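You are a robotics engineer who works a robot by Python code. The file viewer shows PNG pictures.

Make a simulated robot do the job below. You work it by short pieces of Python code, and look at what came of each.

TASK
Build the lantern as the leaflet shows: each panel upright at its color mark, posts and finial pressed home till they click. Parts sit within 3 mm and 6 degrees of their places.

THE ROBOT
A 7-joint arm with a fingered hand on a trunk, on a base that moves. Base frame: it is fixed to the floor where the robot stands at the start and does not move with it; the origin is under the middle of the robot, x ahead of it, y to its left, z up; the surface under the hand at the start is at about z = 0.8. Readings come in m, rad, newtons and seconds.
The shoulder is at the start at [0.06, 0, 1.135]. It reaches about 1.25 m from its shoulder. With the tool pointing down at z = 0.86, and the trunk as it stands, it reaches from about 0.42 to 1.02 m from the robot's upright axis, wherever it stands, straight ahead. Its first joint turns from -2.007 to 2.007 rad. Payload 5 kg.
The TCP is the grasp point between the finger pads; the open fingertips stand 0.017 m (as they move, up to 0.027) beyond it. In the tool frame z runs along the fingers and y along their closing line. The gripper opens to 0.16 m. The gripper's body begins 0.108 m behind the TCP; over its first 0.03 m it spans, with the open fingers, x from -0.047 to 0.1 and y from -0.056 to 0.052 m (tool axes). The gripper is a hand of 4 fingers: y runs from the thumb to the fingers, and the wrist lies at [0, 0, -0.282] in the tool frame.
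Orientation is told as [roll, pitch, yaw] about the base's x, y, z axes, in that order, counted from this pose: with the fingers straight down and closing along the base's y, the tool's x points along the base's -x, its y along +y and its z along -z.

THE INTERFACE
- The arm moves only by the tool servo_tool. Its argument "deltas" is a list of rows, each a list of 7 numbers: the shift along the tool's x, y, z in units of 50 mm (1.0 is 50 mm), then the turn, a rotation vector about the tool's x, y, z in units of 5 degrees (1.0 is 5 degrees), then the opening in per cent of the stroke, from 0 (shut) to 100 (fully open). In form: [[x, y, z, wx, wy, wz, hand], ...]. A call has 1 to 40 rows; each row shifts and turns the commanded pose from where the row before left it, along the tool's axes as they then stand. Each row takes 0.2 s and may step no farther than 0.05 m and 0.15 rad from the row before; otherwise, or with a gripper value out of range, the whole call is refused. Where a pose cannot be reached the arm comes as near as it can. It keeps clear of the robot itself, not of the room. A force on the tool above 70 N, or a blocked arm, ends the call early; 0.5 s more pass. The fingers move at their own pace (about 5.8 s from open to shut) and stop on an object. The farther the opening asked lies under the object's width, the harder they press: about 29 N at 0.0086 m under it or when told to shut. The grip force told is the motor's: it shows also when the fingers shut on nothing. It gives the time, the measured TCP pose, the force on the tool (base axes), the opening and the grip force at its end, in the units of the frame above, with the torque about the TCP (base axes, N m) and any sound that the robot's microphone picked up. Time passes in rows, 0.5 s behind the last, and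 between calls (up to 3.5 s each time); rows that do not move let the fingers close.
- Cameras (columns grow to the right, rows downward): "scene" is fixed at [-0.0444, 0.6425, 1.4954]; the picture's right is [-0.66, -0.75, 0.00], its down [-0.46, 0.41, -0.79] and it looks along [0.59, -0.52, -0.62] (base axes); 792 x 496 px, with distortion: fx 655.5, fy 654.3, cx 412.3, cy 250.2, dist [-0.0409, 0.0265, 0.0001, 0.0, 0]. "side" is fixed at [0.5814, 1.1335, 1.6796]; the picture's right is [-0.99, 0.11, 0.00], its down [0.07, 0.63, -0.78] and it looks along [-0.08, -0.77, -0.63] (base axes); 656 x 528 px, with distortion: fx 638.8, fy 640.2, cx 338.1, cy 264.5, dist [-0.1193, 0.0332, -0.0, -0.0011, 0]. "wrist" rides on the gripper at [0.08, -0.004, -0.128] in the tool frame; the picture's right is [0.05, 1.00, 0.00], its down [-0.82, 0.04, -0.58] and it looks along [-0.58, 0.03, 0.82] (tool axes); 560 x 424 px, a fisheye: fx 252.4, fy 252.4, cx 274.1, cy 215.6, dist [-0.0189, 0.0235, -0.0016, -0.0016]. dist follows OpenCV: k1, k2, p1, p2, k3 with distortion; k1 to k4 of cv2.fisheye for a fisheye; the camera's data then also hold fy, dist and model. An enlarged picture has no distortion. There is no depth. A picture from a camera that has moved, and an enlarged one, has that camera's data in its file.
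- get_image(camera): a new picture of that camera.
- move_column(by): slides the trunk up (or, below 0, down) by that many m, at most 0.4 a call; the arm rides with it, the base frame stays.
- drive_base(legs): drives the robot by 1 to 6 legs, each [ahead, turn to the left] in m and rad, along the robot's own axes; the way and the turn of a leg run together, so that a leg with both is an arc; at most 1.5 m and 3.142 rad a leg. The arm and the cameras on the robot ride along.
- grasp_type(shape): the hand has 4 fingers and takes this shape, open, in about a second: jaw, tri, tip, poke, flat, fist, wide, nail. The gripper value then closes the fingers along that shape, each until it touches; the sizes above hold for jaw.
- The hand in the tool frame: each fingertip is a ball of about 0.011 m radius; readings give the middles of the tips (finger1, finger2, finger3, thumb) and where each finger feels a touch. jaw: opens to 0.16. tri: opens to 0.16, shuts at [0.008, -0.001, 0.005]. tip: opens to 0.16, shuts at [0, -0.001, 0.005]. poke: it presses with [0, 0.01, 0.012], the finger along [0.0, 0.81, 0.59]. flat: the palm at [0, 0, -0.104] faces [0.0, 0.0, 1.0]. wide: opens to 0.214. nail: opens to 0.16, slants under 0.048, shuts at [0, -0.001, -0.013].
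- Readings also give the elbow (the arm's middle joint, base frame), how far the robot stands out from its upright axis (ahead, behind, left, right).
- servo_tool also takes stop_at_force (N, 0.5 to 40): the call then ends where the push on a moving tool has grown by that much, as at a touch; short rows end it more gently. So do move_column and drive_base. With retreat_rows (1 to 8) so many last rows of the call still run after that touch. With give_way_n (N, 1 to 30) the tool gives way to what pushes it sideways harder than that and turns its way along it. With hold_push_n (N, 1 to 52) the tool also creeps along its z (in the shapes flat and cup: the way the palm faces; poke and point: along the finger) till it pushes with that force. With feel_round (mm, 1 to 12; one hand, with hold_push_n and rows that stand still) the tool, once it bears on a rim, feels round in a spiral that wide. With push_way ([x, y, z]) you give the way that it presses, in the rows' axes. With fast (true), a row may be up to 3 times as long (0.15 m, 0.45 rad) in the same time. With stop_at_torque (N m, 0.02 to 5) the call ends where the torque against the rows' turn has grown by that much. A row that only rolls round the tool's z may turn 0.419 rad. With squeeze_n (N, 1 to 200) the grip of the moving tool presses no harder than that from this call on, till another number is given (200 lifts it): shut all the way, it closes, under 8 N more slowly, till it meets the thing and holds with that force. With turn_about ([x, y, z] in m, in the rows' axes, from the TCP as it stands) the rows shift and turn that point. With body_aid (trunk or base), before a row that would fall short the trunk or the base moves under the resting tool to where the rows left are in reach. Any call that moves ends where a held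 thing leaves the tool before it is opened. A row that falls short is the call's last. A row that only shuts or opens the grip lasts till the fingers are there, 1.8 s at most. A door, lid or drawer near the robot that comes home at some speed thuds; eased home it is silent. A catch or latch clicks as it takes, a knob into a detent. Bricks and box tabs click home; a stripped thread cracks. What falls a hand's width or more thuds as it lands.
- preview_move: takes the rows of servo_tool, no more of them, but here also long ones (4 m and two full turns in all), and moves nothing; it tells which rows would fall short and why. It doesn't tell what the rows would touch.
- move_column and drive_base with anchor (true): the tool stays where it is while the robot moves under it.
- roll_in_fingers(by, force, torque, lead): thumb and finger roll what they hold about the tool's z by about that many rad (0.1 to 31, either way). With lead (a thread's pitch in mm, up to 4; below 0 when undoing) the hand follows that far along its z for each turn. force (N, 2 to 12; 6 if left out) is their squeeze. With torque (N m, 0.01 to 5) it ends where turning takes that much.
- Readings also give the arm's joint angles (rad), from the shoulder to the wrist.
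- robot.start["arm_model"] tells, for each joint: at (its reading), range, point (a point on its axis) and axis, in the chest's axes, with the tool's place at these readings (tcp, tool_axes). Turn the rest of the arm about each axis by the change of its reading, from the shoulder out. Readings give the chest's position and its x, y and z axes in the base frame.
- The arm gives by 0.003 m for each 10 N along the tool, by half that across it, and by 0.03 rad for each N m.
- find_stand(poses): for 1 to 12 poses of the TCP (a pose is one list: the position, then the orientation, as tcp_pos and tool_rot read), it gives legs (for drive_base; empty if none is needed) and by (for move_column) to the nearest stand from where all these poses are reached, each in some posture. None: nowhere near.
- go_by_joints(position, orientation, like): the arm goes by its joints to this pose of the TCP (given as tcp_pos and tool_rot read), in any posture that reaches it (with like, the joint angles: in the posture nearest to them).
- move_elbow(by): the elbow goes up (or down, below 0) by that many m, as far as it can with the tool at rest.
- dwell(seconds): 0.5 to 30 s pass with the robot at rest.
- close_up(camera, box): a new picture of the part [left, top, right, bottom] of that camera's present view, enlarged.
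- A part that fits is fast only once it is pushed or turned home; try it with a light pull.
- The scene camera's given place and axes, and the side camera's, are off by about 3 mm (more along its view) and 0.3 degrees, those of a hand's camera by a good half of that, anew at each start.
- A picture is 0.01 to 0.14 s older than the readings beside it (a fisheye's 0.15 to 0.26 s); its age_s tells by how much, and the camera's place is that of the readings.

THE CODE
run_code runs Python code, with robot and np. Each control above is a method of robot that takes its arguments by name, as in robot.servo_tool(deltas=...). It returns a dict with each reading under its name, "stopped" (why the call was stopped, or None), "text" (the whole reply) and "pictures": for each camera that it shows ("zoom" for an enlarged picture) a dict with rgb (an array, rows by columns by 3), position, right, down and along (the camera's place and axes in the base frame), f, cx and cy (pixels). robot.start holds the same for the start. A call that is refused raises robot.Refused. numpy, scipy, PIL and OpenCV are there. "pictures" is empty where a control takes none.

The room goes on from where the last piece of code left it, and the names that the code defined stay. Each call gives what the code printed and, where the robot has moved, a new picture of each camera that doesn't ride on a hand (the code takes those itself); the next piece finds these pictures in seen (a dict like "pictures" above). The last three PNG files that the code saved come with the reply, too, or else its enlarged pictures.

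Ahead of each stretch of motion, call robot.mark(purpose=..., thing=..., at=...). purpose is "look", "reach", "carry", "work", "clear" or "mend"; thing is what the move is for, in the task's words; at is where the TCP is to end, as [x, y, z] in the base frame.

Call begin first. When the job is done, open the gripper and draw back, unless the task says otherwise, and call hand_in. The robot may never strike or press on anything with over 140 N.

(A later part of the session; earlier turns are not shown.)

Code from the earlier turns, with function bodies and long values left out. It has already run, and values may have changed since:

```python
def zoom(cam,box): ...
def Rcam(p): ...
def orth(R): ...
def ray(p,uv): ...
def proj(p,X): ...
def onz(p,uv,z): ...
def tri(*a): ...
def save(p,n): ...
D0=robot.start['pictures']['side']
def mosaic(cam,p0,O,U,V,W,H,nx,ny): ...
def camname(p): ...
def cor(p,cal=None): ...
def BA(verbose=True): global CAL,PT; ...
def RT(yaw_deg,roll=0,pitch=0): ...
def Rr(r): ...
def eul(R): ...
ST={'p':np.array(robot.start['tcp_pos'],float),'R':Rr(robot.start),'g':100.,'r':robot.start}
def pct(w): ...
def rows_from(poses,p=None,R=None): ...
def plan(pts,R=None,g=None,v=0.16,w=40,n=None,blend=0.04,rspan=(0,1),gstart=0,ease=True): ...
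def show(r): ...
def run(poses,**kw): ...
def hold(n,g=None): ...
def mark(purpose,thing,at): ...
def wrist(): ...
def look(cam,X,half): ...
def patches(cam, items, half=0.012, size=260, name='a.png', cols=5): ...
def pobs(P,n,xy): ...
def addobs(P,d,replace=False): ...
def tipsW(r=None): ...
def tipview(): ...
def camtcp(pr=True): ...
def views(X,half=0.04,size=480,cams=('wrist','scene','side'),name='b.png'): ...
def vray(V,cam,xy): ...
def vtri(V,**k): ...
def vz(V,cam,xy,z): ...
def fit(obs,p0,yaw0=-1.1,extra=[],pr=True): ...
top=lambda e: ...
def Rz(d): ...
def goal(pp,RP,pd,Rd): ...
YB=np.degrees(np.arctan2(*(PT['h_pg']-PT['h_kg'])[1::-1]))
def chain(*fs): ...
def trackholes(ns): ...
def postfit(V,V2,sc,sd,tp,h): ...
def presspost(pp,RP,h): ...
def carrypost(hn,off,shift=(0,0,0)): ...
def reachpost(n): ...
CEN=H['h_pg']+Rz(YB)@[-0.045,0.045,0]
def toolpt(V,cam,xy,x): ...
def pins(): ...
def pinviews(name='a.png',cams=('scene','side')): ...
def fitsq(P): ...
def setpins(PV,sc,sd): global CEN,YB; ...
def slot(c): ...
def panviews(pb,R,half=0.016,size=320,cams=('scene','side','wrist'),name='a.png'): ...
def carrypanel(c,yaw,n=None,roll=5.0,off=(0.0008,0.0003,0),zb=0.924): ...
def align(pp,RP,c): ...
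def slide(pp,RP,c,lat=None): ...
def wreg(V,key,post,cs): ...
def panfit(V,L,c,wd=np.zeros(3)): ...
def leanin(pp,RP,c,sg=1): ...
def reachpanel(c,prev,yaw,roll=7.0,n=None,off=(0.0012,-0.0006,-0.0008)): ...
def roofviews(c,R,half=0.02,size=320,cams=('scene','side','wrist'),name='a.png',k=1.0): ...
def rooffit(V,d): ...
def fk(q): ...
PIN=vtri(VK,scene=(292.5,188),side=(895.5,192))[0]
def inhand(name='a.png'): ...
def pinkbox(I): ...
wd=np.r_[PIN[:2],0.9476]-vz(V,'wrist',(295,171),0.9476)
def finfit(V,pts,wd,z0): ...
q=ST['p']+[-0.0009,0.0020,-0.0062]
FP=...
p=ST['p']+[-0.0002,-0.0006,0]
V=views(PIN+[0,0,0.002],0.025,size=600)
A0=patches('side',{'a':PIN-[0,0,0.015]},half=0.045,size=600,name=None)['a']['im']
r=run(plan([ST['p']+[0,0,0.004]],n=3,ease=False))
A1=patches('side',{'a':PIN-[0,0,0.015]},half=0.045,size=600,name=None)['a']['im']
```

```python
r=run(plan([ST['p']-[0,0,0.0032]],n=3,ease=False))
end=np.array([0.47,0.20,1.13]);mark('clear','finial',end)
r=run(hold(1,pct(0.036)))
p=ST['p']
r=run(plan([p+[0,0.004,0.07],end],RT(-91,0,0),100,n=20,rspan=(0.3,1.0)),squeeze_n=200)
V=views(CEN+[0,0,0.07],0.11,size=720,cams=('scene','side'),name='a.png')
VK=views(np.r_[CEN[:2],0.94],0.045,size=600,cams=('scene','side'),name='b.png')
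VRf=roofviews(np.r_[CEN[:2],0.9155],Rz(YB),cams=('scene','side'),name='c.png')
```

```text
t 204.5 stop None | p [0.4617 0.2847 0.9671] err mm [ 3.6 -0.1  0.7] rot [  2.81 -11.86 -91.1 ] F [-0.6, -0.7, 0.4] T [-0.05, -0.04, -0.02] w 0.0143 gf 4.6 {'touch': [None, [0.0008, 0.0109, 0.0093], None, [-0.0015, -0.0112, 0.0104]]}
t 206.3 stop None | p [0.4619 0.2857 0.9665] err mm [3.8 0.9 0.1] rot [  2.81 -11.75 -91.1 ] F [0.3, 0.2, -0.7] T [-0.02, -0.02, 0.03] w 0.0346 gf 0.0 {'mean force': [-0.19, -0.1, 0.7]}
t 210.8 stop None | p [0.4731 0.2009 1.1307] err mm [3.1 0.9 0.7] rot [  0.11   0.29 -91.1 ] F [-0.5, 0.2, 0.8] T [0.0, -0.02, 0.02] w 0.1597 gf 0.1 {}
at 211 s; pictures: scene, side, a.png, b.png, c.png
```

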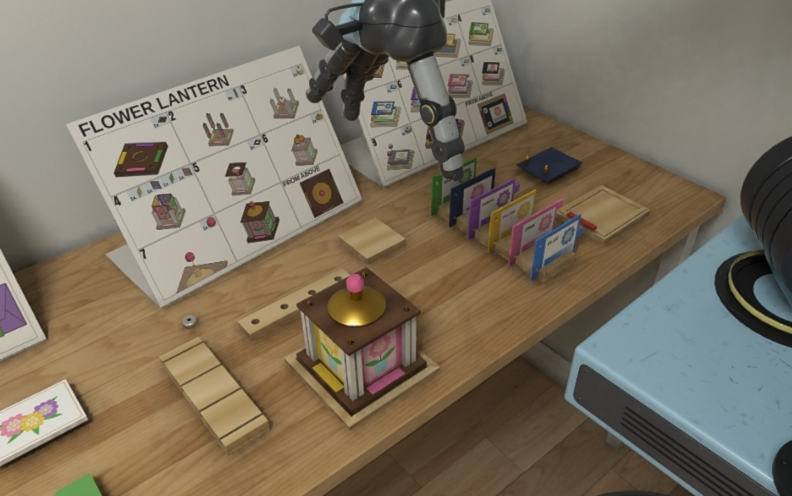

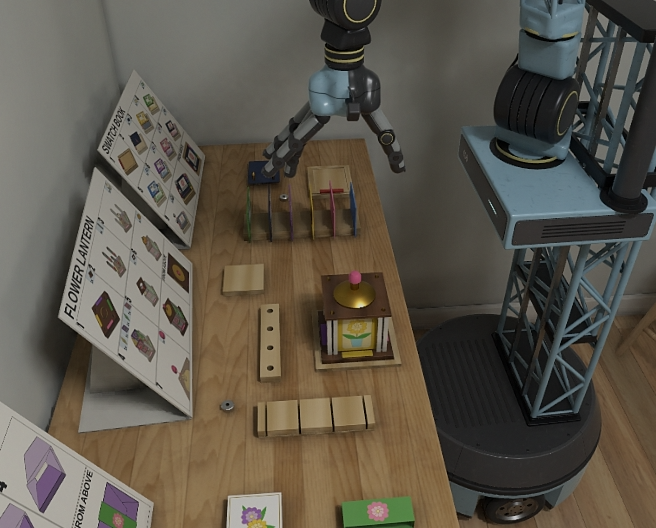

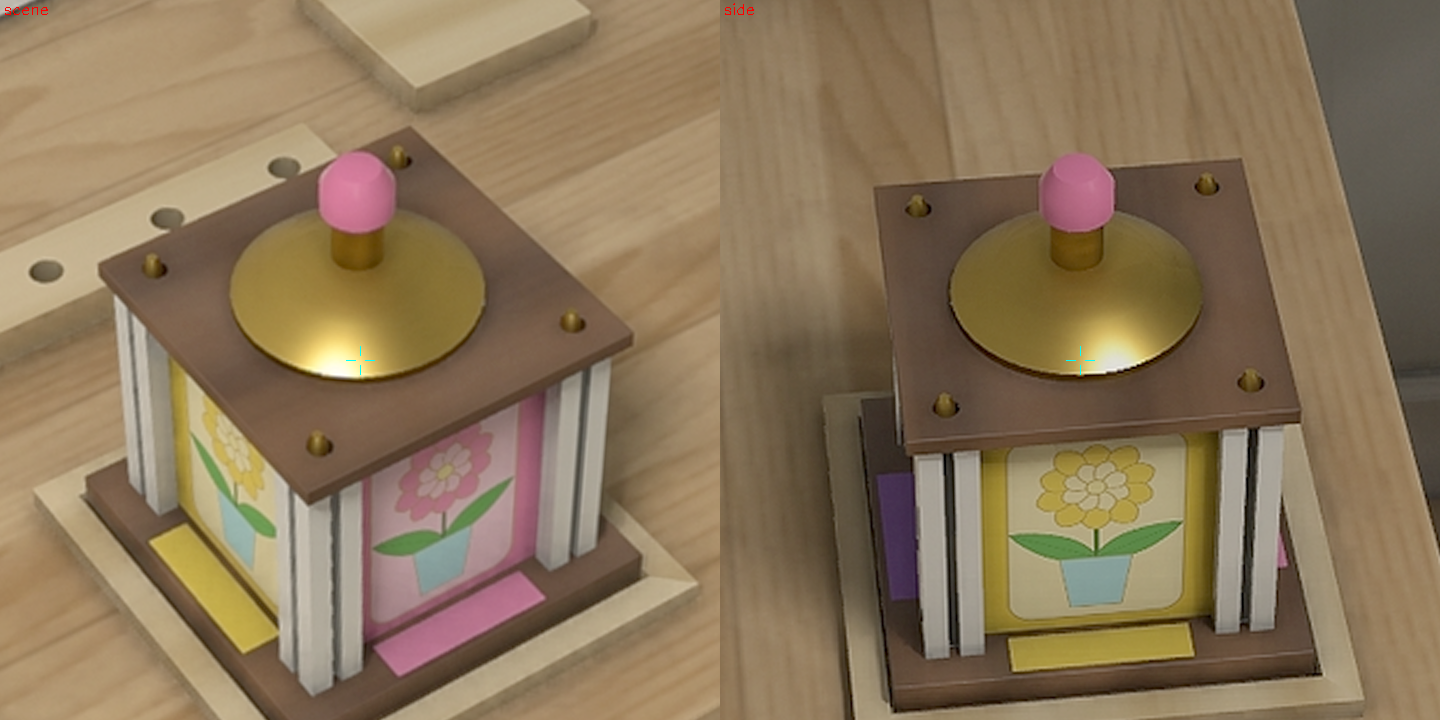

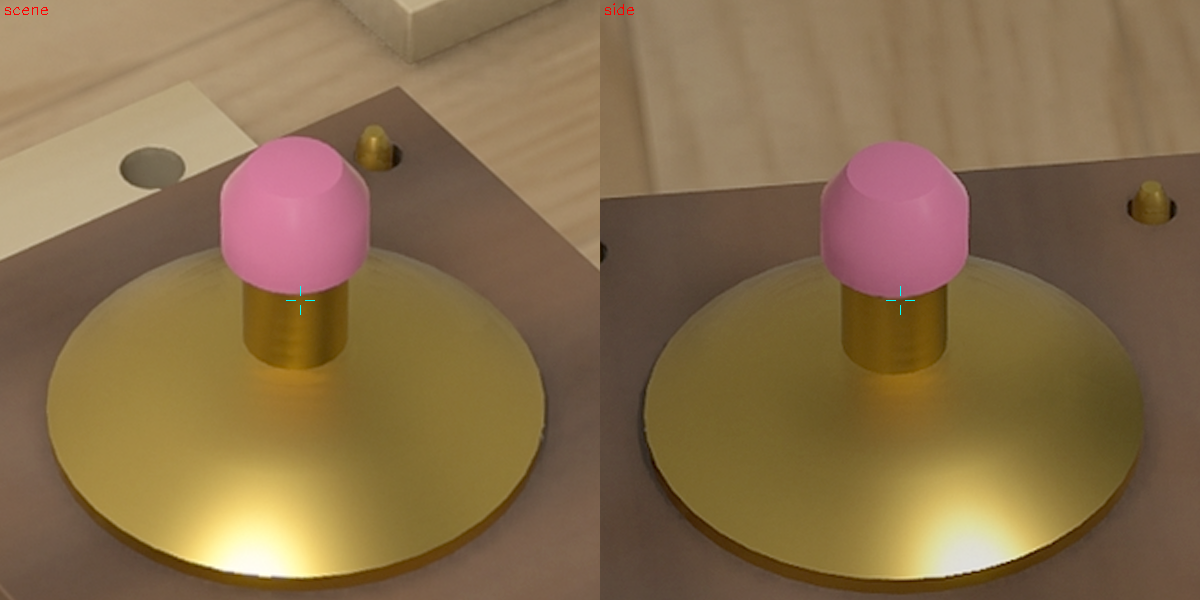

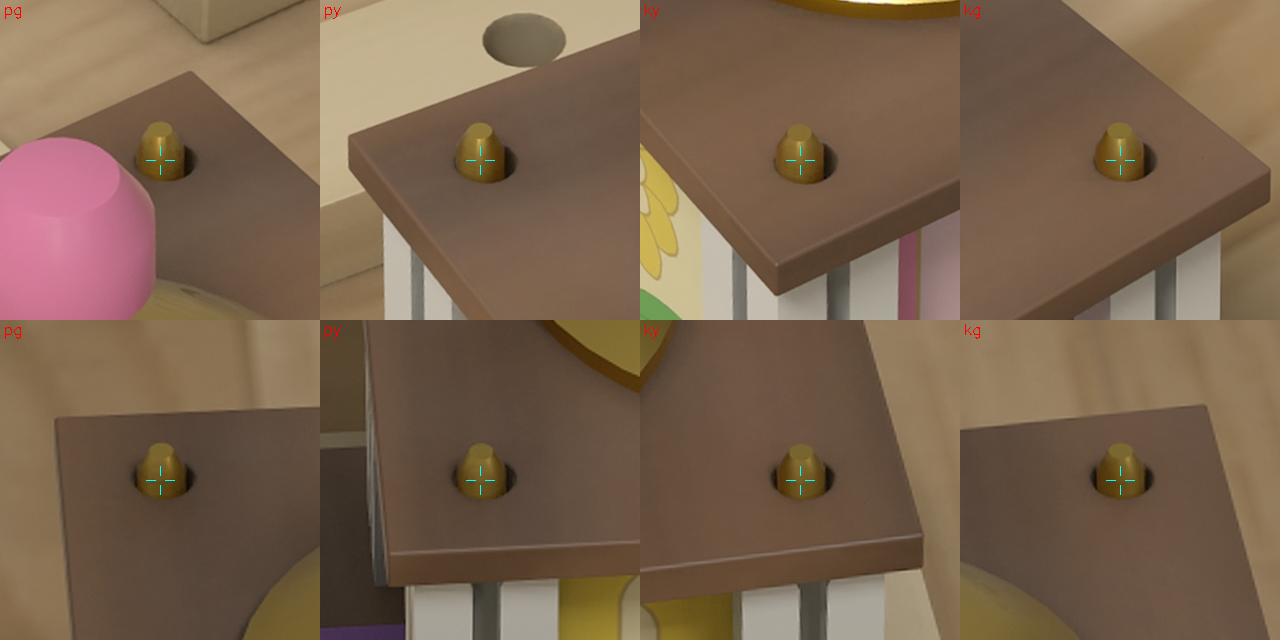

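```python
ft=vtri(VK,scene=(295.5,168),side=(894.5,171))[0];rim=vtri(VK,scene=(296.5,408),side=(894,414))[0]
print('finial top',(ft-CEN)*1000,'over knob',(ft[2]-0.9475)*1000,'cap rim',(rim-CEN)*1000)
s1=robot.get_image(camera='side')['pictures']['side']['rgb']
d=np.abs(s1.astype(int)-D0['rgb']).max(2);save(np.clip(d*4,0,255).astype(np.uint8),'a.png')
save(wrist(),'b.png')
```

```text
finial top [  0.859    0.2125 146.2492] over knob 17.962103011459284 cap rim [ 0.916   0.0016 98.0276]
at 211 s; pictures: a.png, b.png
```

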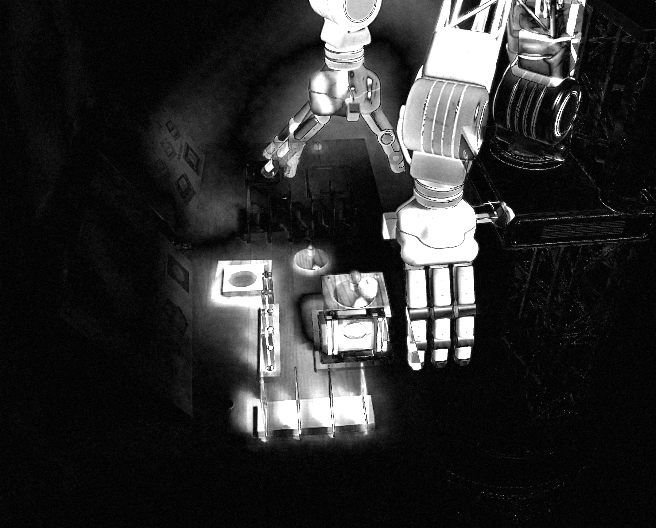

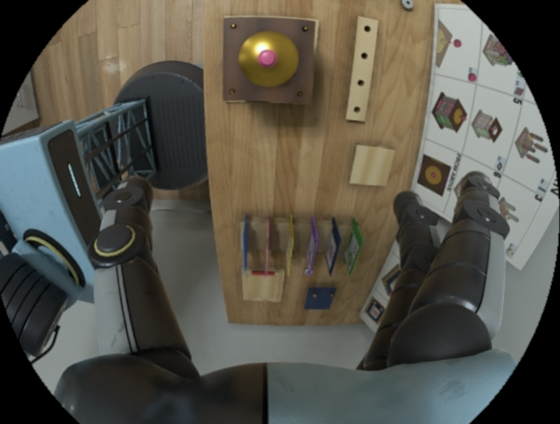

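Request:
hand_in()

```text
Handed in.
```

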